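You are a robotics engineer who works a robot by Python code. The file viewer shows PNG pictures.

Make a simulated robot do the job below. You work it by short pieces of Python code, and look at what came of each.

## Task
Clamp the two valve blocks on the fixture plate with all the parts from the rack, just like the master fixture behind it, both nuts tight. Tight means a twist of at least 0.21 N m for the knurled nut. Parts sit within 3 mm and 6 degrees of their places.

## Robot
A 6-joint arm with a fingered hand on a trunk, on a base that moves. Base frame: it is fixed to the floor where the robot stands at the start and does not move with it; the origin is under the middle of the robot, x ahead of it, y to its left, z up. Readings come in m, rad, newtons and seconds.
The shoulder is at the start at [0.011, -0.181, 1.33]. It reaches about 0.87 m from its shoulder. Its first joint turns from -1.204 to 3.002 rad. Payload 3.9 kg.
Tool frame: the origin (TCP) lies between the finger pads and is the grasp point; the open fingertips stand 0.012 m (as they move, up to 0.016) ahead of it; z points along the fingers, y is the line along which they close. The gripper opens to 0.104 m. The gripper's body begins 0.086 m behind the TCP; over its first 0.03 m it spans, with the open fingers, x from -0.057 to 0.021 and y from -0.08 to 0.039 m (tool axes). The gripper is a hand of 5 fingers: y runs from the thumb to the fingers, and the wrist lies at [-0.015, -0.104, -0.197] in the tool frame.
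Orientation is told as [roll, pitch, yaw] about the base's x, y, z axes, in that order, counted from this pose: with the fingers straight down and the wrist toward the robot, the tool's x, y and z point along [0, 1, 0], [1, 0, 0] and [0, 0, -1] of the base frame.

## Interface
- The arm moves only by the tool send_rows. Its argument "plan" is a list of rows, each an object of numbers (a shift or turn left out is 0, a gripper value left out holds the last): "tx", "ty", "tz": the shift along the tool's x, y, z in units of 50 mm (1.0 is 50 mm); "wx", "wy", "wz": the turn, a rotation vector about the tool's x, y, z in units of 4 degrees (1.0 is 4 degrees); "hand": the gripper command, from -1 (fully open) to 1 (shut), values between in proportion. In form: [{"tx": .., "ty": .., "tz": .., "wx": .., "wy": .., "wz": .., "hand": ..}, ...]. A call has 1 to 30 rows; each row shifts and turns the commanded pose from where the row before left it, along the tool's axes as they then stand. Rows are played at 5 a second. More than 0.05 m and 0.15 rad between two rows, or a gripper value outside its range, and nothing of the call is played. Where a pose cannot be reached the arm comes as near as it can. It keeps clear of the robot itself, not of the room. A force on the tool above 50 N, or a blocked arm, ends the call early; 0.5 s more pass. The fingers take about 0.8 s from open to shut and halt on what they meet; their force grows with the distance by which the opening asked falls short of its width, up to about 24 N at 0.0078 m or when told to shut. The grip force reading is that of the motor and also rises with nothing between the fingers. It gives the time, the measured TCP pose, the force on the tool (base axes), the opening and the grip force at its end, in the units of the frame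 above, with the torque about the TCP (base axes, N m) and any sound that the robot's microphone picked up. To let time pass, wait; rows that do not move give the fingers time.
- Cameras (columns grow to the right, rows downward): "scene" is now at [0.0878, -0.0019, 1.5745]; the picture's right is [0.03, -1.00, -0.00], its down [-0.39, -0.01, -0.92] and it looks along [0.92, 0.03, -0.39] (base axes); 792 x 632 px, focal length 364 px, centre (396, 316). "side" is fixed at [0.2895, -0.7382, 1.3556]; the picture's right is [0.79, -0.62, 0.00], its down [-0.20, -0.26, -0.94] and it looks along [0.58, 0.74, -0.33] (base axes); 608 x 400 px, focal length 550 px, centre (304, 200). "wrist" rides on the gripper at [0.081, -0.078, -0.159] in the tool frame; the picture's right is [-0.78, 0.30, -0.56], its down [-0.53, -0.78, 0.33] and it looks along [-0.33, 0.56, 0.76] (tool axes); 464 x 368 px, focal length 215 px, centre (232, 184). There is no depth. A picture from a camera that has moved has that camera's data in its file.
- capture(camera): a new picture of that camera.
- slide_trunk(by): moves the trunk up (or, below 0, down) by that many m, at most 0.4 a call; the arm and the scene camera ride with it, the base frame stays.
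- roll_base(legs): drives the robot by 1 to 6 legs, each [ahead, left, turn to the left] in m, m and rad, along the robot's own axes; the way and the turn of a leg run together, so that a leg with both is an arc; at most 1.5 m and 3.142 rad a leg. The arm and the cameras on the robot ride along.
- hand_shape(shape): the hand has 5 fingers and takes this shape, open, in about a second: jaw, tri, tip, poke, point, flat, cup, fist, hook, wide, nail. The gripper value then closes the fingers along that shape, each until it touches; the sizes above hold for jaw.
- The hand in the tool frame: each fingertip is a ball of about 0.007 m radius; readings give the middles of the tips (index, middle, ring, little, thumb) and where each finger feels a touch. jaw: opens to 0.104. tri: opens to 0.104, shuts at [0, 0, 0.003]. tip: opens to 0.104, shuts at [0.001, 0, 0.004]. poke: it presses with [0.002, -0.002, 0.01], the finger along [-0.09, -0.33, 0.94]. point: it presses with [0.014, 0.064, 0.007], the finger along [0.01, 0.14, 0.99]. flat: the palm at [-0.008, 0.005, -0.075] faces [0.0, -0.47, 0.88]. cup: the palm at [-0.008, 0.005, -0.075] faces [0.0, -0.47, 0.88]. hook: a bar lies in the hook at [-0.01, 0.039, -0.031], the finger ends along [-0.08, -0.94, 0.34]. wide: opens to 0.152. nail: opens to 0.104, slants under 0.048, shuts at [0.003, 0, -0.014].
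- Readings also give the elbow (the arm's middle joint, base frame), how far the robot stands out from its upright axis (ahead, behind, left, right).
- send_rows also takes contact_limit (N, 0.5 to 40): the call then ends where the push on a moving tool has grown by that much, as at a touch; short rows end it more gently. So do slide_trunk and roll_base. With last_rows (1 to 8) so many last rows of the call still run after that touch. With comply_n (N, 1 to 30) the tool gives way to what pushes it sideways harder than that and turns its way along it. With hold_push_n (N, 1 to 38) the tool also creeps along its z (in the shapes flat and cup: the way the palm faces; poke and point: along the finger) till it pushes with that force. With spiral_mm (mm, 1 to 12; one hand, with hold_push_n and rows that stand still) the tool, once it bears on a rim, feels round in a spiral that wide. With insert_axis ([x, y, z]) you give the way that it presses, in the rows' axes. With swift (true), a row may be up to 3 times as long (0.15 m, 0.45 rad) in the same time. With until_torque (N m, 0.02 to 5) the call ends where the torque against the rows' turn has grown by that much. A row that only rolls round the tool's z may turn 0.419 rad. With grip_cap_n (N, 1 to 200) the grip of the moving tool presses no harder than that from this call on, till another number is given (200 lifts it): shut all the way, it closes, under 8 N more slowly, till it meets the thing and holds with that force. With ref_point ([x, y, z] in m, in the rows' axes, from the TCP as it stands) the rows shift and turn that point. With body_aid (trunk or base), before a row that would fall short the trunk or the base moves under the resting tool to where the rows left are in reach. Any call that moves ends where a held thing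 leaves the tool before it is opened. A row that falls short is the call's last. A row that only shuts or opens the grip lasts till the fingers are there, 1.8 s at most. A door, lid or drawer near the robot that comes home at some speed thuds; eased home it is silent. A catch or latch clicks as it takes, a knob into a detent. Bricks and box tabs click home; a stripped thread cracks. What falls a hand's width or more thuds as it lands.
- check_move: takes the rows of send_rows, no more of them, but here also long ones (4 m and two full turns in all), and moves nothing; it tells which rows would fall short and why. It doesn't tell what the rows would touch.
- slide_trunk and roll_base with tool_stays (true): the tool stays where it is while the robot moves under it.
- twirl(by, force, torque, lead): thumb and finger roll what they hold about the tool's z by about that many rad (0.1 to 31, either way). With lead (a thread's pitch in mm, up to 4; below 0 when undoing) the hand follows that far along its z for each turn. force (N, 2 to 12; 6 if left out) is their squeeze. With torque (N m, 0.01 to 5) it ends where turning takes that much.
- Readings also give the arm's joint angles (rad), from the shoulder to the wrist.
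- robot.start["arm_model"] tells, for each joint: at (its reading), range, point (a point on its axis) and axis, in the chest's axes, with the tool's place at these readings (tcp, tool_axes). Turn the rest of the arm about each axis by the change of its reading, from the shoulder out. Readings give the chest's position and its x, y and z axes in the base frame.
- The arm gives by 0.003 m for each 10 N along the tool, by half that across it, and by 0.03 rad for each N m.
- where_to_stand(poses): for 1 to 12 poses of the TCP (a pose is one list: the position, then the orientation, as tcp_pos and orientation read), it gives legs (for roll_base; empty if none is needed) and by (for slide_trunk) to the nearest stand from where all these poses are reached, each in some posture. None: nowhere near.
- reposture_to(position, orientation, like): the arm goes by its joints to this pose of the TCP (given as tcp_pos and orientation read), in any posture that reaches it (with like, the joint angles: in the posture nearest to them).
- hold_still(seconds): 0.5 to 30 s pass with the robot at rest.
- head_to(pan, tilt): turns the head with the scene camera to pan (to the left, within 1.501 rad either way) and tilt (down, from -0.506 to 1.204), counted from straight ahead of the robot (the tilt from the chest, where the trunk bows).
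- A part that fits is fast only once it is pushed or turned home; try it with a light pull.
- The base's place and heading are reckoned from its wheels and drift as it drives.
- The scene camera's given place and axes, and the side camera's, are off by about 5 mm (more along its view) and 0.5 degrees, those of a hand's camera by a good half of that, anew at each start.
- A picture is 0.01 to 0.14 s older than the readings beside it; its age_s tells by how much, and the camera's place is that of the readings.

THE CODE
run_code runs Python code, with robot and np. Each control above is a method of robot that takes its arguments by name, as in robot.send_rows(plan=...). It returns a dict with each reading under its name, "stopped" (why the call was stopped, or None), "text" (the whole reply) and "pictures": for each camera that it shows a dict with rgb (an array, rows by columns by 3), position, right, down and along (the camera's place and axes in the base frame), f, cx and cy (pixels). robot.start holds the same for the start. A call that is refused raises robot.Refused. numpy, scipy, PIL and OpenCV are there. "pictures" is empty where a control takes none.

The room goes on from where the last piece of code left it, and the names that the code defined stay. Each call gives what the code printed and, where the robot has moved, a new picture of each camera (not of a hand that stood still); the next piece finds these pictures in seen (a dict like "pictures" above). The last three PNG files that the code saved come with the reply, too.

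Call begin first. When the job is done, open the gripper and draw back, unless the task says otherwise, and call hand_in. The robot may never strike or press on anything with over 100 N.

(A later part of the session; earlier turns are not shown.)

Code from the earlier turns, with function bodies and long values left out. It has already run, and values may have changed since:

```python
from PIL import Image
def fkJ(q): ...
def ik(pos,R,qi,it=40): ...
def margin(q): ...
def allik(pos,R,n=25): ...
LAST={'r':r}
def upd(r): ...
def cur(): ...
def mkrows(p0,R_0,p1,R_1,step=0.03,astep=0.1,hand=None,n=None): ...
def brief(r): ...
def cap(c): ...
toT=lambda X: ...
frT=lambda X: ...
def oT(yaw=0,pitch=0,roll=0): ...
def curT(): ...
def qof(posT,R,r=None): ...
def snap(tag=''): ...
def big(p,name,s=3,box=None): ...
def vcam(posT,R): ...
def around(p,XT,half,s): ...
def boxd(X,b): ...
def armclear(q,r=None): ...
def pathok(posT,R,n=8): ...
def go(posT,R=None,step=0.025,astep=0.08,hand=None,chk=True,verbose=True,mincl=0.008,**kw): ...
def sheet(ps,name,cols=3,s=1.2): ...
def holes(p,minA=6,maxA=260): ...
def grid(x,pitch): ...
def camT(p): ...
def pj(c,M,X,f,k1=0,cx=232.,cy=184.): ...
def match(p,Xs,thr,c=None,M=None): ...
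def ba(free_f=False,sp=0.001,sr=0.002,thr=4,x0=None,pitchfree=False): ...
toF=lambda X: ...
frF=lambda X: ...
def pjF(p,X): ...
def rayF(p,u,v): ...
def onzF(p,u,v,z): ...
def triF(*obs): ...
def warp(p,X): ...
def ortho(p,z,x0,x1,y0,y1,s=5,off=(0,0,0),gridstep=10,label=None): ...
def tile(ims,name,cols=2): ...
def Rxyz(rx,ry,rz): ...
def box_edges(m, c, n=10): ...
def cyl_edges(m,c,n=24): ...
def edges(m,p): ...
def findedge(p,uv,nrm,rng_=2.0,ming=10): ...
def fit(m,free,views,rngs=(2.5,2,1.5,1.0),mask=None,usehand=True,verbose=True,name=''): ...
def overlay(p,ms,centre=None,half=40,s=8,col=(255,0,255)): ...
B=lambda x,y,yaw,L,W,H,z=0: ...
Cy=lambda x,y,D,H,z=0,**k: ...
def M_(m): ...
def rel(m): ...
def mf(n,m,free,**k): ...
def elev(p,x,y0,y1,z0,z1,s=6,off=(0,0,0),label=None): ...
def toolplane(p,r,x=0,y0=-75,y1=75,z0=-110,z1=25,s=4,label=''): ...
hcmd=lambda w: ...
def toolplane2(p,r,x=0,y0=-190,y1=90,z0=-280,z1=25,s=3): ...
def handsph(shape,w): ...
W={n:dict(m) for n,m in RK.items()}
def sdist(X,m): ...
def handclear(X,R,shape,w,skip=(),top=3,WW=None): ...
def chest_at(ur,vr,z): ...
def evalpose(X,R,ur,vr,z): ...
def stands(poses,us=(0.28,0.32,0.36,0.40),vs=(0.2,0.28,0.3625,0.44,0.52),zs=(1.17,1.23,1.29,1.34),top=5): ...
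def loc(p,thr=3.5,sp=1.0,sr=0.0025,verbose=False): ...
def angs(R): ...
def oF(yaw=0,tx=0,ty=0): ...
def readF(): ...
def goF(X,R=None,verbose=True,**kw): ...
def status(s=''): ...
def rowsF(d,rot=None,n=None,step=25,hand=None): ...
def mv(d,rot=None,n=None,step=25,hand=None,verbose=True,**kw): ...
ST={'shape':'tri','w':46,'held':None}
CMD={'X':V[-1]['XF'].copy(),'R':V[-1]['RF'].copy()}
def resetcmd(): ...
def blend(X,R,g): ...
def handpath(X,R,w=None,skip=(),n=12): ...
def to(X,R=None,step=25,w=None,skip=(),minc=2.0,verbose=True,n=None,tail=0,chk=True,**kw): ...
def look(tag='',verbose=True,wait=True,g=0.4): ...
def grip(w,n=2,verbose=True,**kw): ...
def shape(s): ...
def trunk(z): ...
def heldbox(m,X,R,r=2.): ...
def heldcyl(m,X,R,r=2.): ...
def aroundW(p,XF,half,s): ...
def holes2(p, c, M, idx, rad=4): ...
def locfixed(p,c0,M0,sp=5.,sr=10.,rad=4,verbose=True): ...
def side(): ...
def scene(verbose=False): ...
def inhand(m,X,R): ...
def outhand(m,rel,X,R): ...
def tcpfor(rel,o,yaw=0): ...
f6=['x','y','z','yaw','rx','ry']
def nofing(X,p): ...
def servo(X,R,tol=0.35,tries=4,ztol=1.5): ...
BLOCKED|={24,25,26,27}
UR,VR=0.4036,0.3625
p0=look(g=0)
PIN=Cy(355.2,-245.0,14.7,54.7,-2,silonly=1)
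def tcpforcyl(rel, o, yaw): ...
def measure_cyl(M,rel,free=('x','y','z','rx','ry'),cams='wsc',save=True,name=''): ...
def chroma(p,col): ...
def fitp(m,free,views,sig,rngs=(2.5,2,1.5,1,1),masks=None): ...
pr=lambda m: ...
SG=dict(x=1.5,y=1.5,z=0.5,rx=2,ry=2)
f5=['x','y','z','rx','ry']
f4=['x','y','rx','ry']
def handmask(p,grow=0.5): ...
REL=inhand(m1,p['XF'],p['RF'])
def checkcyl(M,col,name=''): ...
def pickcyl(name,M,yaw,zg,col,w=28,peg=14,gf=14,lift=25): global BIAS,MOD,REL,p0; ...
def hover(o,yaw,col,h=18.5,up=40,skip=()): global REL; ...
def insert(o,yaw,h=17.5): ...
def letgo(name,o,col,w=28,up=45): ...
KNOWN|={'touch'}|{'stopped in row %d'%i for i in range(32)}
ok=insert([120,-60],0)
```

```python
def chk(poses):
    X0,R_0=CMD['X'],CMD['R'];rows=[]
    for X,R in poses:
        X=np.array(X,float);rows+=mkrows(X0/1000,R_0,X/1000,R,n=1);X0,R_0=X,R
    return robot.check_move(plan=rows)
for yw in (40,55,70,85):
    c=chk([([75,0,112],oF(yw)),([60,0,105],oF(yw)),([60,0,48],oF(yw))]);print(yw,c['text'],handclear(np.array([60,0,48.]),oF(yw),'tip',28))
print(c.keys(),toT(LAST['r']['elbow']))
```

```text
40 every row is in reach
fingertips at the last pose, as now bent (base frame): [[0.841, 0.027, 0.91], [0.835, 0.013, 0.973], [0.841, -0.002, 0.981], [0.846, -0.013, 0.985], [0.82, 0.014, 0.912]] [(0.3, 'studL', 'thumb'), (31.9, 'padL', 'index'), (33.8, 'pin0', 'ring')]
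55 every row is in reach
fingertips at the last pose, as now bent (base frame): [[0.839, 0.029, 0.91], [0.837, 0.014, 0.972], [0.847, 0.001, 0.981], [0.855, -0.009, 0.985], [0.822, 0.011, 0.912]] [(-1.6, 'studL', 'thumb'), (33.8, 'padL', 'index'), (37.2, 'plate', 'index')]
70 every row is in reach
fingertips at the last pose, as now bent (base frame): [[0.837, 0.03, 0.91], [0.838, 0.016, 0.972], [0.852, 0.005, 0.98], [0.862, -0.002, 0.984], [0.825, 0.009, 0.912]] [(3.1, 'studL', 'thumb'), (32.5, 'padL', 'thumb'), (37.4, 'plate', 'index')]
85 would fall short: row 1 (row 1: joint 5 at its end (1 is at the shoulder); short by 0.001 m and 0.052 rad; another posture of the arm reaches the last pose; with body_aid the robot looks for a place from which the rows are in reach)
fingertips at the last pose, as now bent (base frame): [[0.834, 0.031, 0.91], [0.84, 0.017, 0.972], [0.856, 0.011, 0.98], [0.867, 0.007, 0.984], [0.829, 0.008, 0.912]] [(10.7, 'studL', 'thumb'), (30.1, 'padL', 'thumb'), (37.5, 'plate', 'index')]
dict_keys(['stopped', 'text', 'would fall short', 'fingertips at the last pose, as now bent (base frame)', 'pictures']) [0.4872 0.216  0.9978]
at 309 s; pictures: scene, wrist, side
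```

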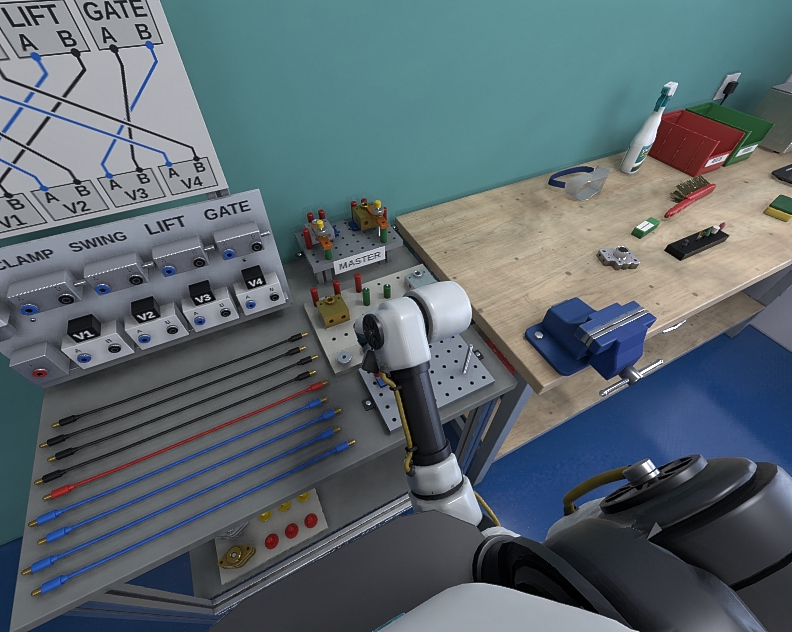

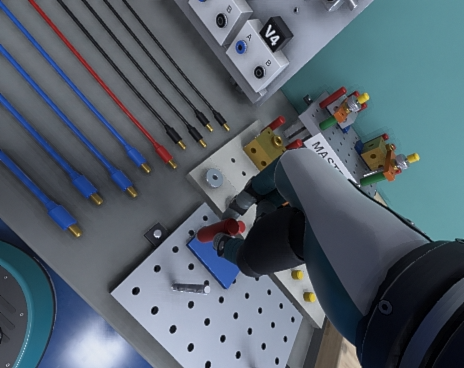

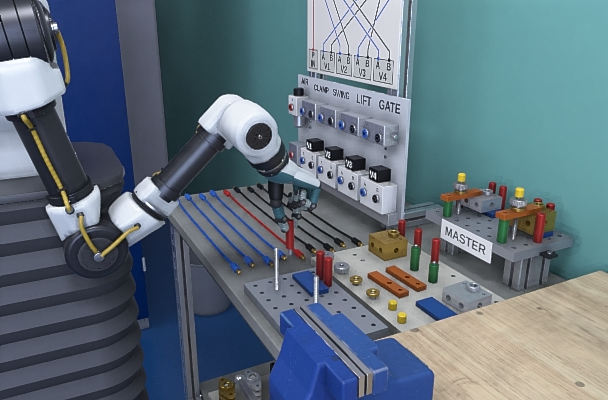

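```python
_to=to
def to(X,R=None,**kw):
    R_=CMD['R'] if R is None else R
    if kw.get('chk',True):
        rows=mkrows(CMD['X']/1000,CMD['R'],np.array(X,float)/1000,R_,0.04,0.2)[:30]
        c=robot.check_move(plan=rows)
        if 'would fall short' in c: raise Exception(c['text'])
    r=_to(X,R,**kw)
    if any('out of reach' in k for k in r): raise Exception(r['text'])
    return r
to([85,0,112],oF(30));trunk(1.345)
to([70,0,105],oF(74))
hover([60,0],74,'red',up=30)
```

```text
to [ 85.   0. 112.] m=0.25 clear=(31.0, 'pin0', 'held') at [ 83.8   0.8 112.1] [30.1  -0.23  0.06] F [ 0.2  0.1 -0.8] open 9.8 gf 13.9 stop None 
trunk [0.4394, 0.2761, 1.3449] None
to [ 70.   0. 105.] m=0.12 clear=(31.2, 'padL', 'held') at [ 69.6   0.3 106.6] [74.05 -0.04  0.07] F [-0.   0.6 -1.1] open 9.8 gf 14.6 stop None 
to [60.2  1.3 68.3] m=0.12 clear=(4.4, 'plate', 'held') at [59.6  0.8 68.2] [73.93 -0.78  0.4 ] F [-0.2  0.6 -0.8] open 9.8 gf 14.6 stop None 
 pred {'x': 59.2, 'y': 0.37, 'z': 18.38, 'rx': -0.01, 'ry': 0.08, 'D': 14.7, 'H': 54.7}
 wrist {'x': 58.85, 'y': 0.02, 'z': 18.38, 'rx': 0.47, 'ry': -0.96, 'D': 14.7, 'H': 54.7, '_n': [32]}
 both {'x': 58.56, 'y': -0.1, 'z': 19.26, 'rx': 0.69, 'ry': -1.23, 'D': 14.7, 'H': 54.7, '_n': [31, 20]}
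at 316 s; pictures: scene, wrist, side, a.png
```

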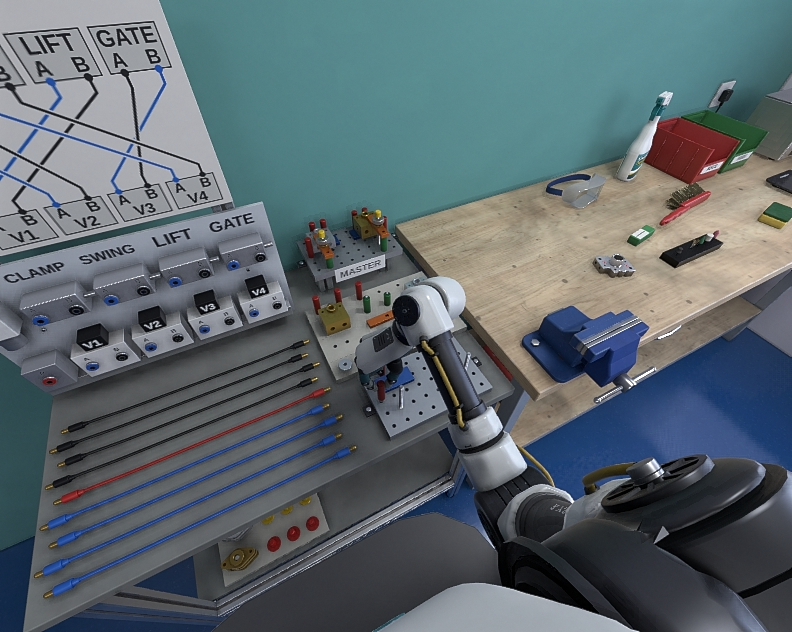

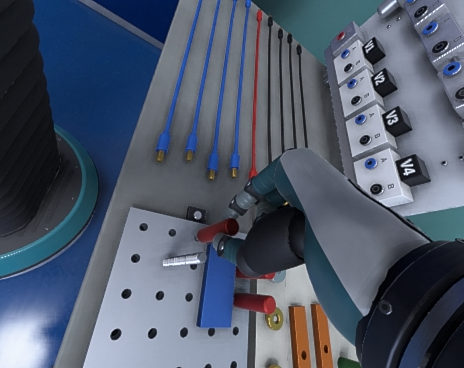

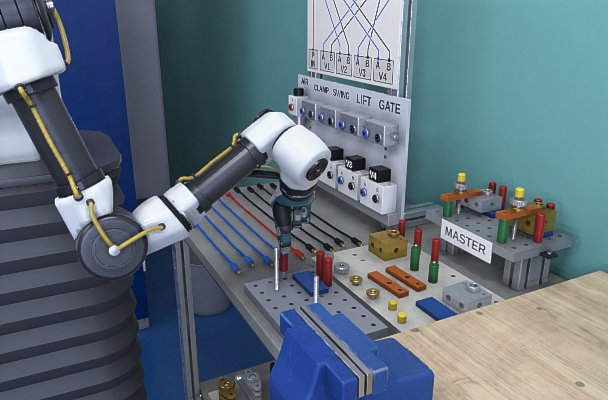

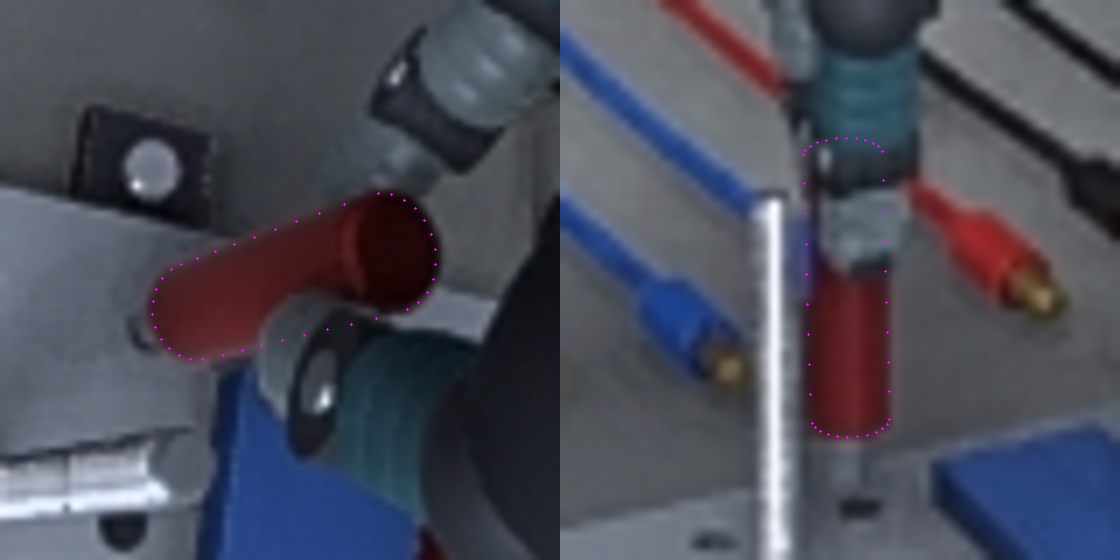

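```python
ok=insert([60,0],74)
if ok: letgo('pin2',[60,0],'red',w=23,up=42)
```

```text
servo 3 err [ 0.44  0.   -0.08] n 10 cmd-X [ 0.04 -0.12  0.08]
to [61.3  1.9 46.8] m=False clear=None at [62.   0.8 50. ] [73.93 -1.39  1.18] F [ 0.5 -0.   0.8] open 9.8 gf 13.8 stop stopped in row 14: the force on the tool changed by as much as was asked; the commanded pose now lies on the row's line, as far along as the tool got 
after {'x': 60.39, 'y': -0.88, 'z': 0.24, 'rx': -0.19, 'ry': -0.17, 'D': 14.7, 'H': 54.7}
to [62.   0.8 48.3] m=False clear=None at [61.6  0.3 49.6] [74.05 -1.35  1.1 ] F [-0.3  0.5  2.3] open 10.1 gf 14.0 stop None 
pin2 {'x': 60.85, 'y': -0.09, 'z': 1.36, 'rx': 0.84, 'ry': -1.94, 'D': 14.7, 'H': 54.7, '_n': [40, 36]}
at 329 s; pictures: scene, wrist, side, b.png
```

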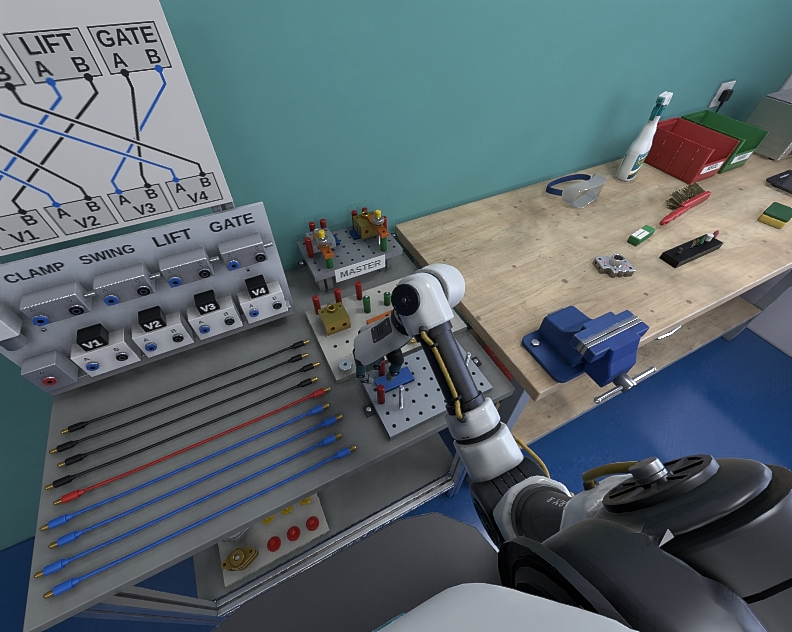

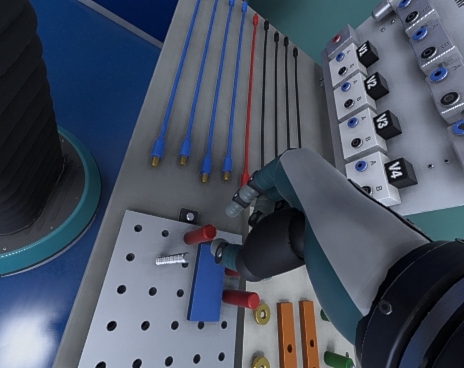

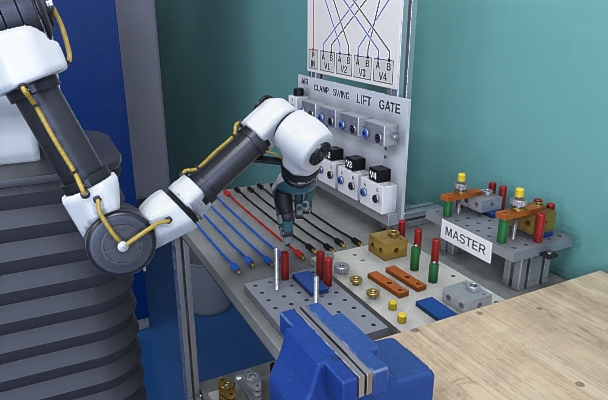

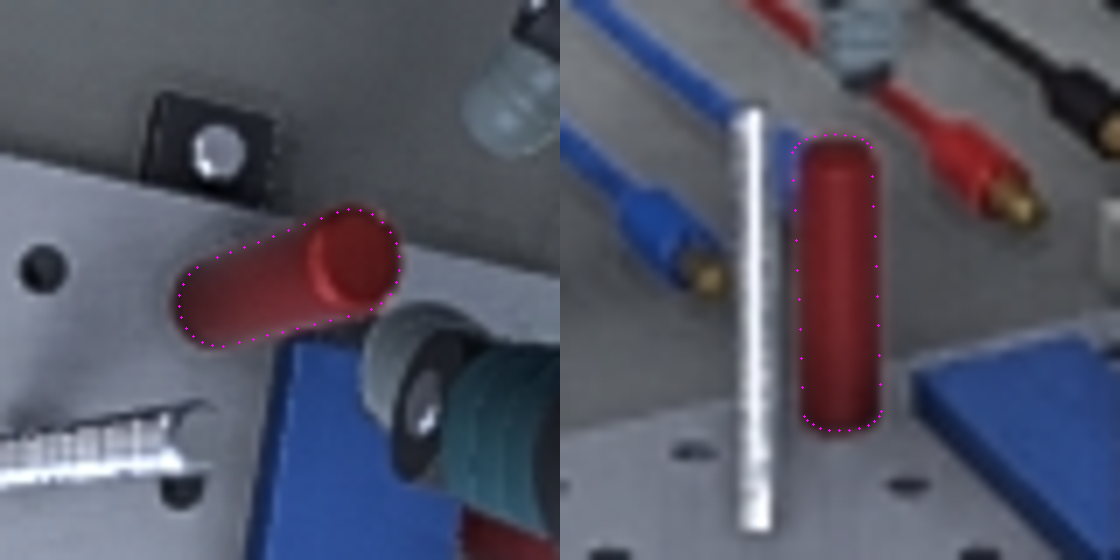

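```python
to([150,-60,110],oF(50),verbose=False)
to([230,-170,110],oF(3),verbose=False)
shape('tri');grip(69,n=0,verbose=False)
trunk(1.27)
m=W['alu'];X=np.array([m['x'],m['y'],20]);R=oF(m['yaw'])
print(handclear(X,R,'tri',69,top=4))
to(X+[0,0,45],R);p=look()
print(pr(fit(dict(m),['x','y','yaw'],[p,side()],verbose=False)))
to(X,R,step=10,skip=('alu',));p=servo(X,R,tol=0.7)
r=grip(0,n=3,grip_cap_n=20)
p0=look(g=0)
```

```text
trunk [0.4445, 0.2752, 1.2713] None
[(3.6, 'padR', 'thumb'), (6.5, 'alu', 'index'), (11.2, 'rack', 'index'), (30.7, 'master', 'middle')]
to [ 302.1 -225.7   65. ] m=0.51 clear=(32.7, 'alu', 'index') at [ 305.3 -226.7   61.7] [3.06 0.11 0.12] F [-0.5 -0.4  0.4] open 70.0 gf 0.1 stop None 
loc n 14 e 0.04 corr [-0.1  0.  -1.2  0.2  0.6 -0.9] tcpF [ 305.69 -226.11   62.04] ang [2.96 0.05 0.02]
{'x': 301.98, 'y': -225.79, 'z': -2.0, 'yaw': 2.76, 'H': 26.0}
to [ 302.1 -225.7   20. ] m=0.72 clear=(3.4, 'padR', 'thumb') at [ 299.9 -224.8   22.4] [ 3.06  0.12 -0.05] F [-0.4 -0.7  0.2] open 69.9 gf 0.1 stop None 
servo 2 err [0.06 0.63 0.58] n 8 cmd-X [0.02 0.19 0.11]
grip at [ 302.1 -226.    19.2] [3.   0.05 0.12] F [ 0.  -0.   0.6] open 47.6 gf 20.0 stop None 
   tips [[8.8, 30.9, 3.5], [-8.1, 32.0, 4.0], [0.5, -32.9, 2.9]]
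loc n 7 e 0.04 corr [ 1.  -0.4 -0.5 -0.4 -0.   4.1] tcpF [ 302.49 -225.81   19.03] ang [3.17 0.15 0.12]
at 346 s; pictures: scene, wrist, side
```

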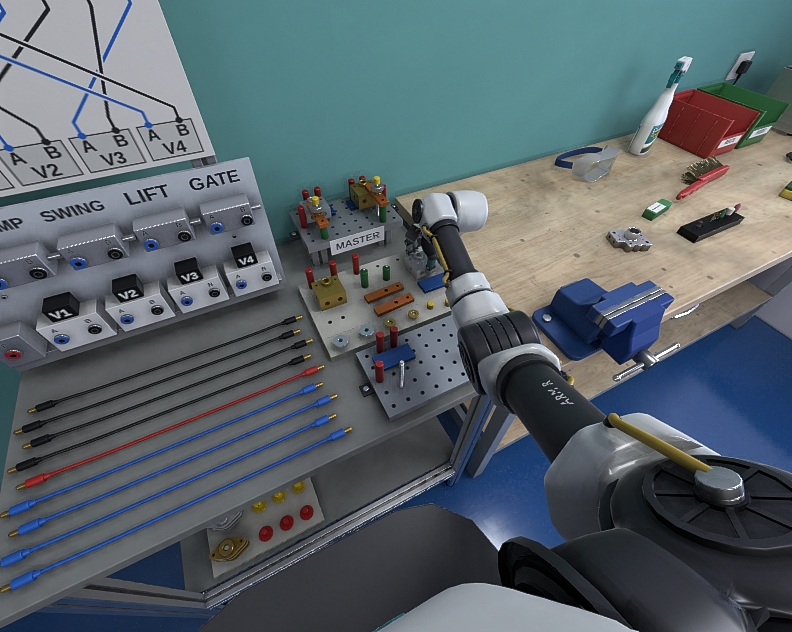

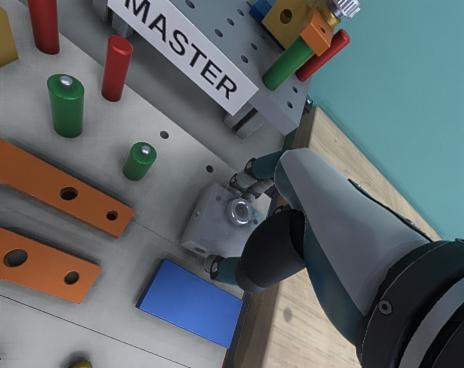

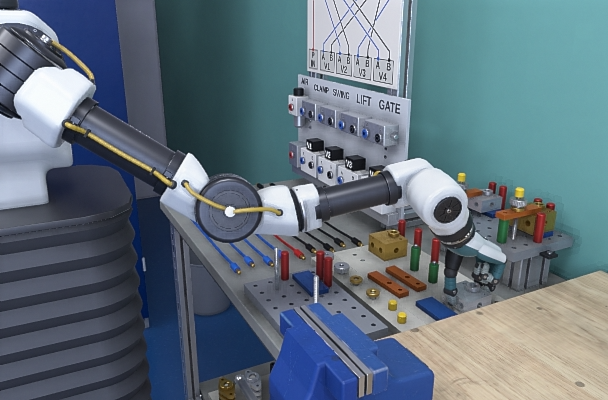

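```python
def trunk(z):
    r=upd(robot.slide_trunk(by=float(z-LAST['r']['chest position'][2]),tool_stays=True));s=r['stopped']
    r=upd(robot.send_rows(plan=[{},{}]));d=readF()[0]-CMD['X'];blend(*readF(),0.7);print('trunk',r['chest position'],s,'shift',np.round(d,1));return r
ALU=B(302.05,-225.75,3.0,56,60,26,-2)
REL=inhand(ALU,p0['XF'],p0['RF']);ST['held']=heldbox(ALU,p0['XF'],p0['RF']);del W['alu'];ST['w']=54
to(CMD['X']+[0,0,8],chk=False,step=3,tail=3)
to(CMD['X']+[0,0,50],skip=('rack',),step=12)
X,R=tcpfor(REL,[88,-148,0])
to([200,-180,75],R,step=20)
to(X+[0,0,30],R,step=20);p=look()
to(X+[0,0,5],R,step=10)
r=to(X-[0,0,3],R,chk=False,step=1.5,contact_limit=4)
p=look(g=0);print(pr(outhand(ALU,REL,p['XF'],p['RF'])))
```

```text
to [ 302.1 -225.6   28.1] m=False clear=None at [ 301.1 -224.8   28.2] [3.   0.05 0.12] F [ 0.2  0.2 -1.9] open 47.1 gf 20.0 stop None 
to [ 302.1 -225.6   78.1] m=0.73 clear=(17.8, 'padR', 'held') at [ 303.2 -225.2   77.3] [ 3.   -0.12  0.05] F [-0.1  1.1 -2.2] open 47.0 gf 19.7 stop None 
to [ 200. -180.   75.] m=0.54 clear=(42.5, 'cap0', 'held') at [ 197.5 -181.7   75.7] [0.59 0.11 0.  ] F [-0.1  0.2 -1.9] open 47.0 gf 20.1 stop None 
to [  88.4 -148.1   51. ] m=0.39 clear=(26.2, 'studR', 'thumb') at [  87.2 -148.4   49.9] [ 0.53  0.12 -0.06] F [ 0.4 -0.2 -1.8] open 46.7 gf 19.6 stop None 
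loc n 19 e 0.05 corr [ 0.   0.1 -1.6  0.9 -1.7  0.8] tcpF [  87.06 -148.29   50.79] ang [0.57 0.17 0.03]
to [  88.4 -148.1   26. ] m=0.39 clear=(5.0, 'plate', 'held') at [  88.5 -149.    26. ] [0.08 0.17 0.  ] F [-0.6  0.1 -1.8] open 46.4 gf 19.6 stop None 
to [  88.4 -148.1   18. ] m=False clear=None at [  88.6 -147.2   21.6] [0.08 0.06 0.  ] F [ 0.2 -0.2 -0.4] open 46.2 gf 20.2 stop stopped in row 6: the force on the tool changed by as much as was asked; the commanded pose now lies on the row's line, as far along as the tool got 
loc n 15 e 0.04 corr [ 0.1 -0.7 -1.  -0.5 -0.7  1.5] tcpF [  88.56 -147.99   21.54] ang [ 0.05  0.21 -0.11]
{'x': 88.21, 'y': -147.88, 'z': 0.51, 'yaw': -0.12, 'rx': 0.05, 'ry': -0.23, 'H': 26.0}
at 356 s; pictures: scene, wrist, side
```

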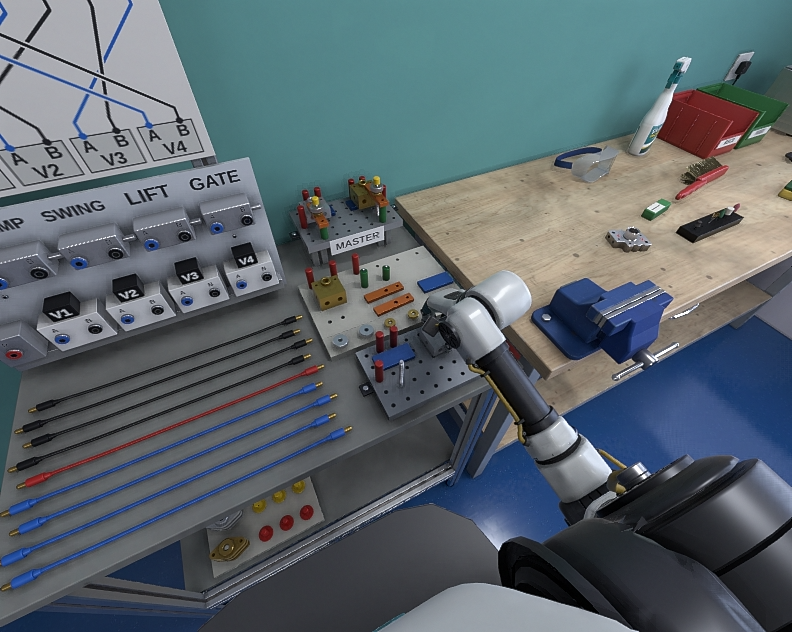

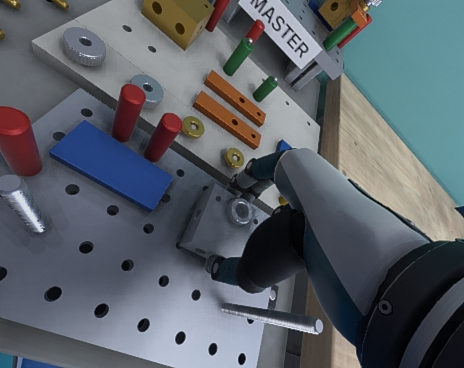

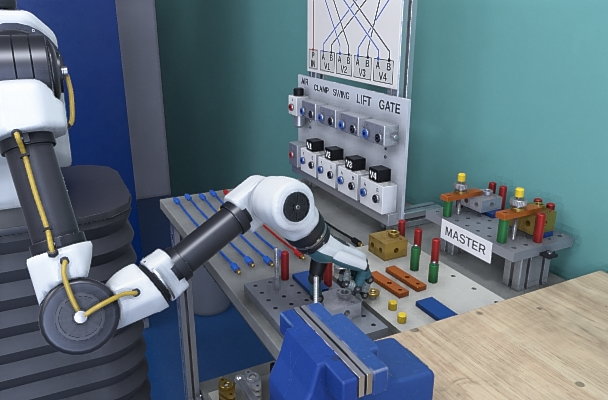

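```python
grip(68,verbose=False);ST['held']=None;W['alu']=B(88.2,-147.9,0,56,60,26,0);W['aluB']=Cy(88.2+17,-147.9,20,32,0)
to(CMD['X']+[0,0,45],skip=('alu',),step=12)
trunk(1.345)
to([100,-135,85],oF(0),verbose=False)
pa=look()
to([110,-125,85],oF(45),w=72)
pb=look()
to([93,-148,60],oF(90))
p=look()
m=fit(W['alu'],['x','y','yaw'],[pa,pb,p,side()],name='alu');W['alu'].update(m)
Image.fromarray(overlay(p,[m],half=70,s=6)).save('a.png')
```

```text
to [  88.6 -147.2   66.6] m=0.36 clear=(9.0, 'aluB', 'middle') at [  87.6 -147.3   67.2] [ 0.08  0.17 -0.11] F [ 0.2 -0.8  0.6] open 68.2 gf 0.1 stop None 
trunk [0.4389, 0.2767, 1.3469] None shift [-2.4  0.1  0.6]
loc n 18 e 0.04 corr [ 0.   0.6  0.  -0.8  0.8 -0. ] tcpF [ 100.91 -134.84   84.26] ang [ 0.08  0.2  -0.01]
to [ 110. -125.   85.] m=0.53 clear=(28.9, 'pin1', 'index') at [ 109.5 -125.8   84.8] [45.17 -0.28 -0.04] F [ 0.8 -0.  -0.3] open 71.8 gf 0.0 stop None 
loc n 20 e 0.04 corr [-0.3 -0.  -0.5  0.  -1.4 -0.3] tcpF [ 110.68 -125.64   84.58] ang [44.97 -0.14 -0.02]
to [  93. -148.   60.] m=0.14 clear=(22.9, 'pin1', 'index') at [  93.1 -147.6   59.4] [89.97 -0.   -0.11] F [ 0.1  0.  -0.4] open 71.8 gf 0.0 stop None 
loc n 20 e 0.02 corr [-0.7 -0.1 -0.2 -1.4  0.9  0.6] tcpF [  92.8 -147.6   60.1] ang [89.81  0.01 -0.08]
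alu {'x': 87.64, 'y': -148.47, 'z': 0, 'yaw': 1.22, 'L': 56, 'W': 60, 'H': 26} n 237 med 0.11
at 369 s; pictures: scene, wrist, side, a.png
```

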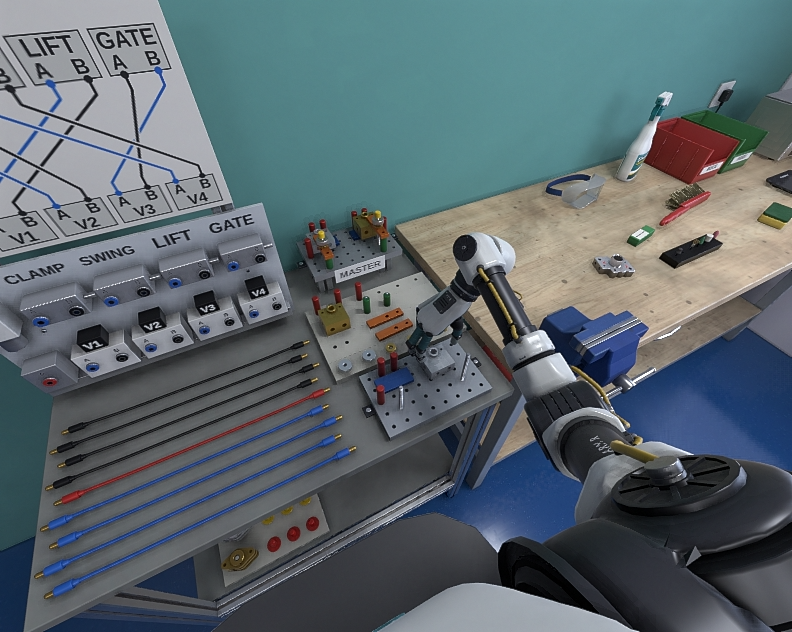

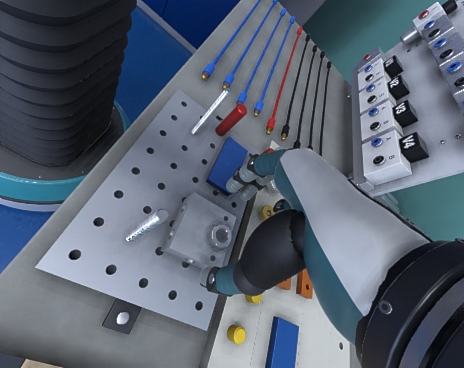

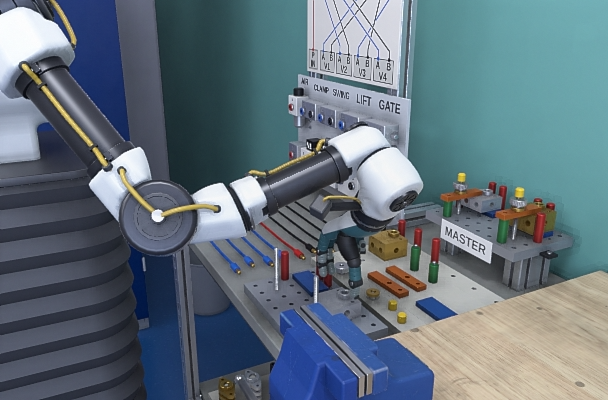

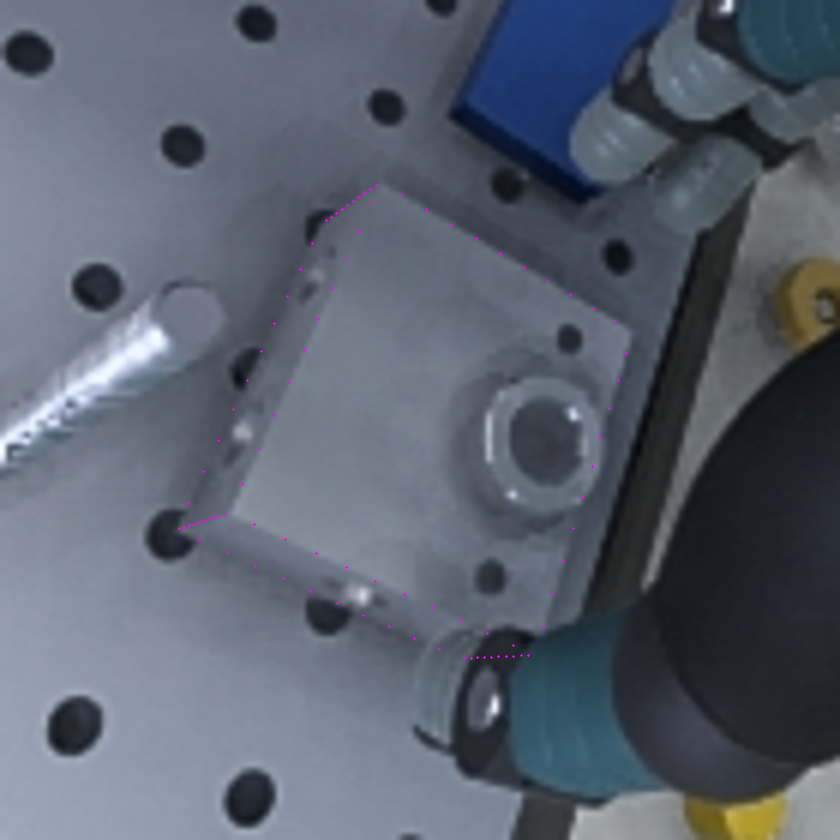

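```python
ALU=dict(W['alu'])
X=np.array([ALU['x']+6.5,ALU['y']+0.1,21.5]);R=oF(90+ALU['yaw'])
to(X,R,step=10,skip=('alu','aluB'));p=servo(X,R,tol=0.6)
r=grip(0,n=3,grip_cap_n=20)
p0=look(g=0)
m=fit(ALU,['x','y','yaw'],[p0,side()],name='gripped',usehand=False,mask=handmask(p0))
REL=inhand(m,p0['XF'],p0['RF']);ST['held']=heldbox(m,p0['XF'],p0['RF']);del W['alu'],W['aluB'];ST['w']=58
to(CMD['X']+[0,0,8],chk=False,step=3,tail=2)
X,R=tcpfor(REL,[80.5,-148,17]);to(X,R,step=8)
X,R=tcpfor(REL,[80.5,-42,17]);to(X,R,step=12)
p=look();ps=side();pc=scene()
m0=outhand(ALU,REL,p['XF'],p['RF']);print(pr(m0))
m=fitp(m0,f6,[p,ps,pc],dict(x=1,y=1,z=1,yaw=1,rx=1,ry=1),masks=handmask(p));print(pr(m))
tile([overlay(p,[m],half=60,s=5),overlay(ps,[m],half=30,s=10),overlay(pc,[m],half=30,s=10)],'a.png',3)
```

```text
to [  94.1 -148.4   21.5] m=0.15 clear=(10.7, 'plate', 'index') at [  94.7 -148.2   20.8] [91.18  0.05  0.23] F [0.4 0.5 0.4] open 71.8 gf 0.0 stop None 
servo 0 err [-0.49  0.03 -0.62] n 20 cmd-X [ 0.08  0.02 -0.1 ]
grip at [  94.8 -148.6   20.8] [91.12  0.05  0.23] F [-0.  -0.1  0.1] open 51.3 gf 19.9 stop None 
   tips [[8.4, 33.7, 3.9], [-8.7, 33.4, 4.3], [-0.7, -35.4, 2.9]]
loc n 20 e 0.02 corr [ 0.2 -0.7 -0.6 -0.1 -1.2  0.8] tcpF [  93.69 -148.28   20.9 ] ang [91.19  0.03  0.16]
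gripped {'x': 87.65, 'y': -148.9, 'z': 0, 'yaw': 1.29, 'L': 56, 'W': 60, 'H': 26} n 97 med 0.09
to [  94.2 -148.3   29.4] m=False clear=None at [  93.4 -150.4   29.3] [91.18  0.05  0.12] F [-0.5 -0.4 -2.1] open 51.3 gf 20.3 stop None 
to [  86.6 -147.5   37.9] m=0.17 clear=(9.1, 'plate', 'held') at [  85.7 -148.4   37.8] [90.2  -0.    0.17] F [ 0.8  0.1 -1.9] open 51.4 gf 19.8 stop None 
to [ 86.6 -41.5  37.9] m=0.14 clear=(2.2, 'pin2', 'index') at [ 87.9 -40.9  39. ] [89.63  0.    0.29] F [ 0.4  0.2 -2.2] open 51.6 gf 20.5 stop None 
loc n 17 e 0.03 corr [-0.3  0.7 -0.1 -1.  -1.1  0.1] tcpF [ 86.27 -41.46  37.83] ang [89.72  0.02  0.28]
{'x': 80.17, 'y': -41.93, 'z': 16.94, 'yaw': -0.18, 'rx': -0.01, 'ry': 0.13, 'H': 26.0}
{'x': 80.19, 'y': -42.0, 'z': 16.72, 'yaw': -0.48, 'rx': 0.03, 'ry': 0.1, 'H': 26.0, '_n': [58, 65, 49]}
at 378 s; pictures: scene, wrist, side, a.png
```

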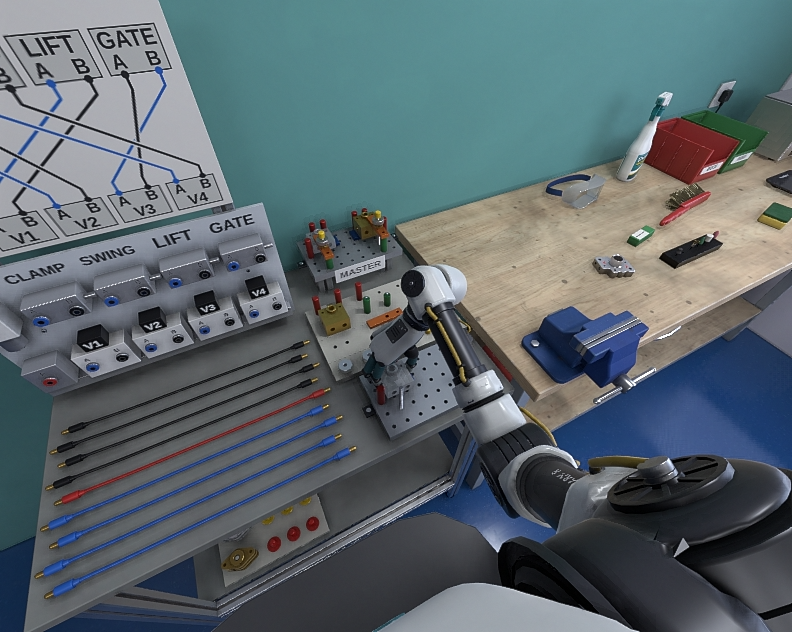

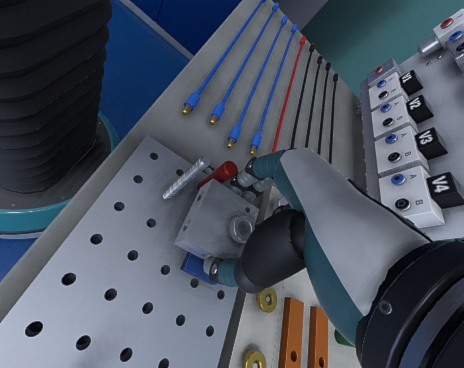

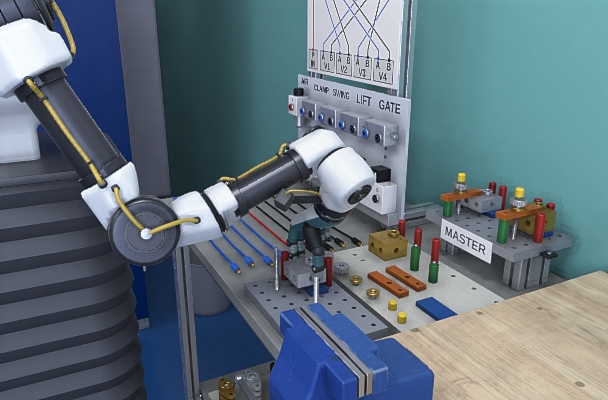

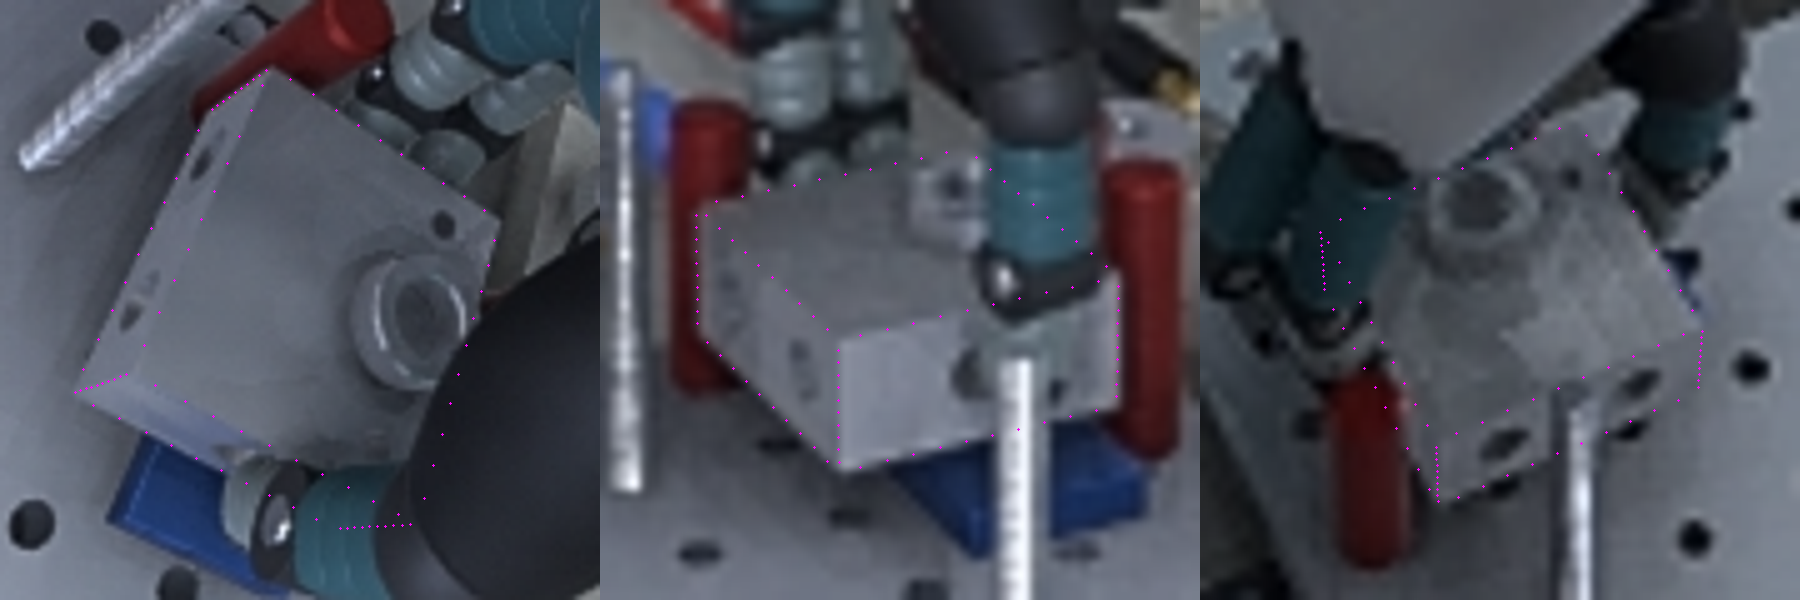

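```python
REL=inhand(m,p['XF'],p['RF'])
X,R=tcpfor(REL,[82.8,-40,12]);to(X,R,chk=False,step=2,contact_limit=3)
p=look();print(pr(outhand(ALU,REL,p['XF'],p['RF'])))
X,R=tcpfor(REL,[84.0,-38.0,11.3]);to(X,R,chk=False,step=1,contact_limit=3,tail=2)
p=servo(X,R,tol=0.4);print(pr(outhand(ALU,REL,p['XF'],p['RF'])));status()
r=to(X-[0,0,4],R,chk=False,step=1,contact_limit=4)
p=look(g=0);print(pr(outhand(ALU,REL,p['XF'],p['RF'])));status()
```

```text
to [ 88.8 -39.4  33.1] m=False clear=None at [ 89.9 -39.8  33. ] [90.32  0.11  0.29] F [-0.2  0.1 -1.8] open 51.6 gf 20.6 stop None 
loc n 16 e 0.02 corr [-0.2  0.6 -0.5 -1.5 -0.8  1.9] tcpF [ 88.69 -38.85  33.26] ang [90.22  0.13  0.29]
{'x': 82.61, 'y': -39.41, 'z': 12.16, 'yaw': 0.02, 'rx': 0.13, 'ry': 0.11, 'H': 26.0}
to [ 90.  -37.4  32.4] m=False clear=None at [ 88.3 -38.2  32.3] [90.2   0.11  0.29] F [ 0.2  0.2 -2.2] open 50.9 gf 19.8 stop None 
servo 1 err [-0.08 -0.06 -0.72] n 15 cmd-X [-0.21 -0.08 -0.06]
{'x': 83.89, 'y': -38.01, 'z': 10.59, 'yaw': 0.03, 'rx': 0.14, 'ry': 0.09, 'H': 26.0}
 at [ 88.7 -37.9  32. ] [90.32  0.11  0.29] F [ 0.2 -0.5 -2.1] open 51.6 gf 20.2 stop None 
to [ 90.  -37.4  28.4] m=False clear=None at [ 90.5 -38.2  30.9] [90.32  0.06  0.29] F [-1.  -1.5 -0.9] open 51.6 gf 19.8 stop stopped in row 4: the force on the tool changed by as much as was asked; the commanded pose now lies on the row's line, as far along as the tool got 
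loc n 15 e 0.03 corr [ 0.5  1.5 -0.3 -0.  -1.3 -0.1] tcpF [ 90.56 -36.75  30.91] ang [90.22  0.05  0.31]
{'x': 84.47, 'y': -37.34, 'z': 9.81, 'yaw': 0.03, 'rx': 0.05, 'ry': 0.13, 'H': 26.0}
 at [ 90.5 -38.   30.9] [90.2   0.06  0.29] F [-0.5 -0.5 -0.8] open 51.6 gf 20.1 stop None
at 384 s; pictures: scene, wrist, side
```

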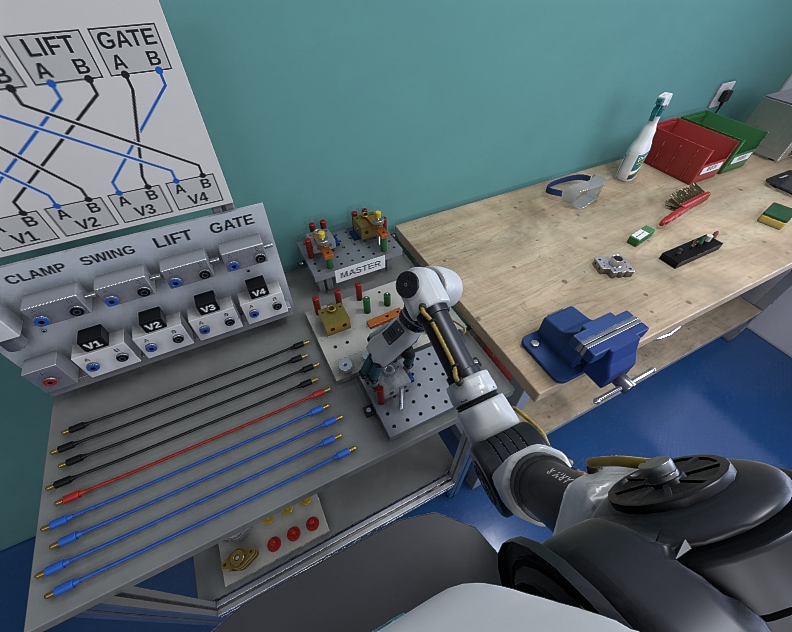

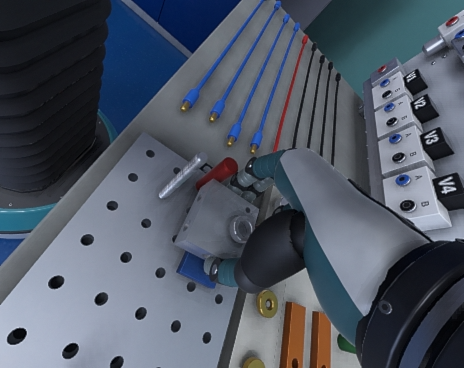

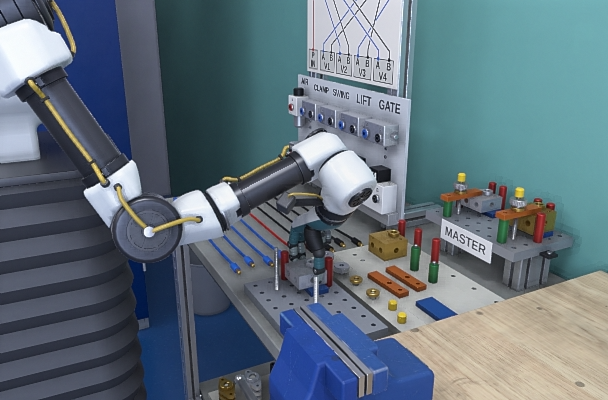

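```python
def release(w0,w1,n=6):
    r=upd(robot.send_rows(plan=[{'hand':hcmd(w)} for w in np.linspace(w0,w1,n)]+[{}]));ST['w']=w1;ST['held']=None;status('release');return r
to(CMD['X']+[0,0,-0.7],chk=False,tail=1)
release(54,70)
W['alu']=B(84.2,-37.8,0,56,60,26,10);W['aluB']=Cy(101.5,-37.8,20,32,10);BLOCKED|={17,18}
to(CMD['X']+[0,0,42],skip=('alu',),step=10)
pa=look()
to([130,-110,95],oF(50))
pb=look();ps=side();pc=scene()
m=fit(W['alu'],f6,[pa,pb,ps,pc],name='alu')
for n in ('pin0','pin1','pin2'): fit(dict(W[n],D=14.7,H=54.7,silonly=1,nobot=1),['x','y','z'],[pa,pb,ps,pc],name=n,mask=lambda X,p:X[:,2]>40)
tile([overlay(pb,[m],half=60,s=5),overlay(ps,[m],half=30,s=10),overlay(pc,[m],half=30,s=10)],'a.png',3)
```

```text
to [ 90.5 -38.2  30.2] m=False clear=None at [ 90.5 -38.   30.9] [90.2   0.06  0.29] F [-0.9 -0.3 -0.5] open 51.6 gf 20.4 stop None 
release at [ 90.  -35.6  29.3] [90.2   0.11  0.29] F [ 0.1 -0.  -0. ] open 70.3 gf 0.2 stop None 
to [ 90.5 -38.1  72.3] m=0.07 clear=(7.1, 'pin2', 'index') at [ 89.6 -39.1  70.2] [90.2   0.11  0.29] F [ 0.3 -0.1  0.1] open 70.3 gf 0.2 stop None 
loc n 18 e 0.02 corr [ 0.   0.2  0.6 -1.8 -0.2 -0.3] tcpF [ 89.98 -37.27  70.74] ang [90.21  0.01  0.35]
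to [ 130. -110.   95.] m=0.13 clear=(12.8, 'pin0', 'middle') at [ 130.2 -109.4   93.7] [50.15 -0.15 -0.54] F [-0.5  1.2 -0.5] open 70.3 gf 0.0 stop None 
loc n 23 e 0.03 corr [-0.8  0.1 -1.1  1.7  0.1  1.5] tcpF [ 130.31 -108.92   95.52] ang [50.19 -0.16 -0.44]
alu {'x': 84.56, 'y': -37.69, 'z': 10.05, 'yaw': 0.18, 'L': 56, 'W': 60, 'H': 26, 'rx': -0.0, 'ry': -0.01} n 314 med 0.12
pin0 {'x': 120.36, 'y': -29.5, 'z': -0.09, 'D': 14.7, 'H': 54.7, 'silonly': 1, 'nobot': 1} n 51 med 0.11
pin1 {'x': 120.66, 'y': -59.83, 'z': -0.12, 'D': 14.7, 'H': 54.7, 'silonly': 1, 'nobot': 1} n 52 med 0.16
pin2 {'x': 60.14, 'y': 0.37, 'z': 0.12, 'D': 14.7, 'H': 54.7, 'silonly': 1, 'nobot': 1} n 67 med 0.15
at 391 s; pictures: scene, wrist, side, a.png
```

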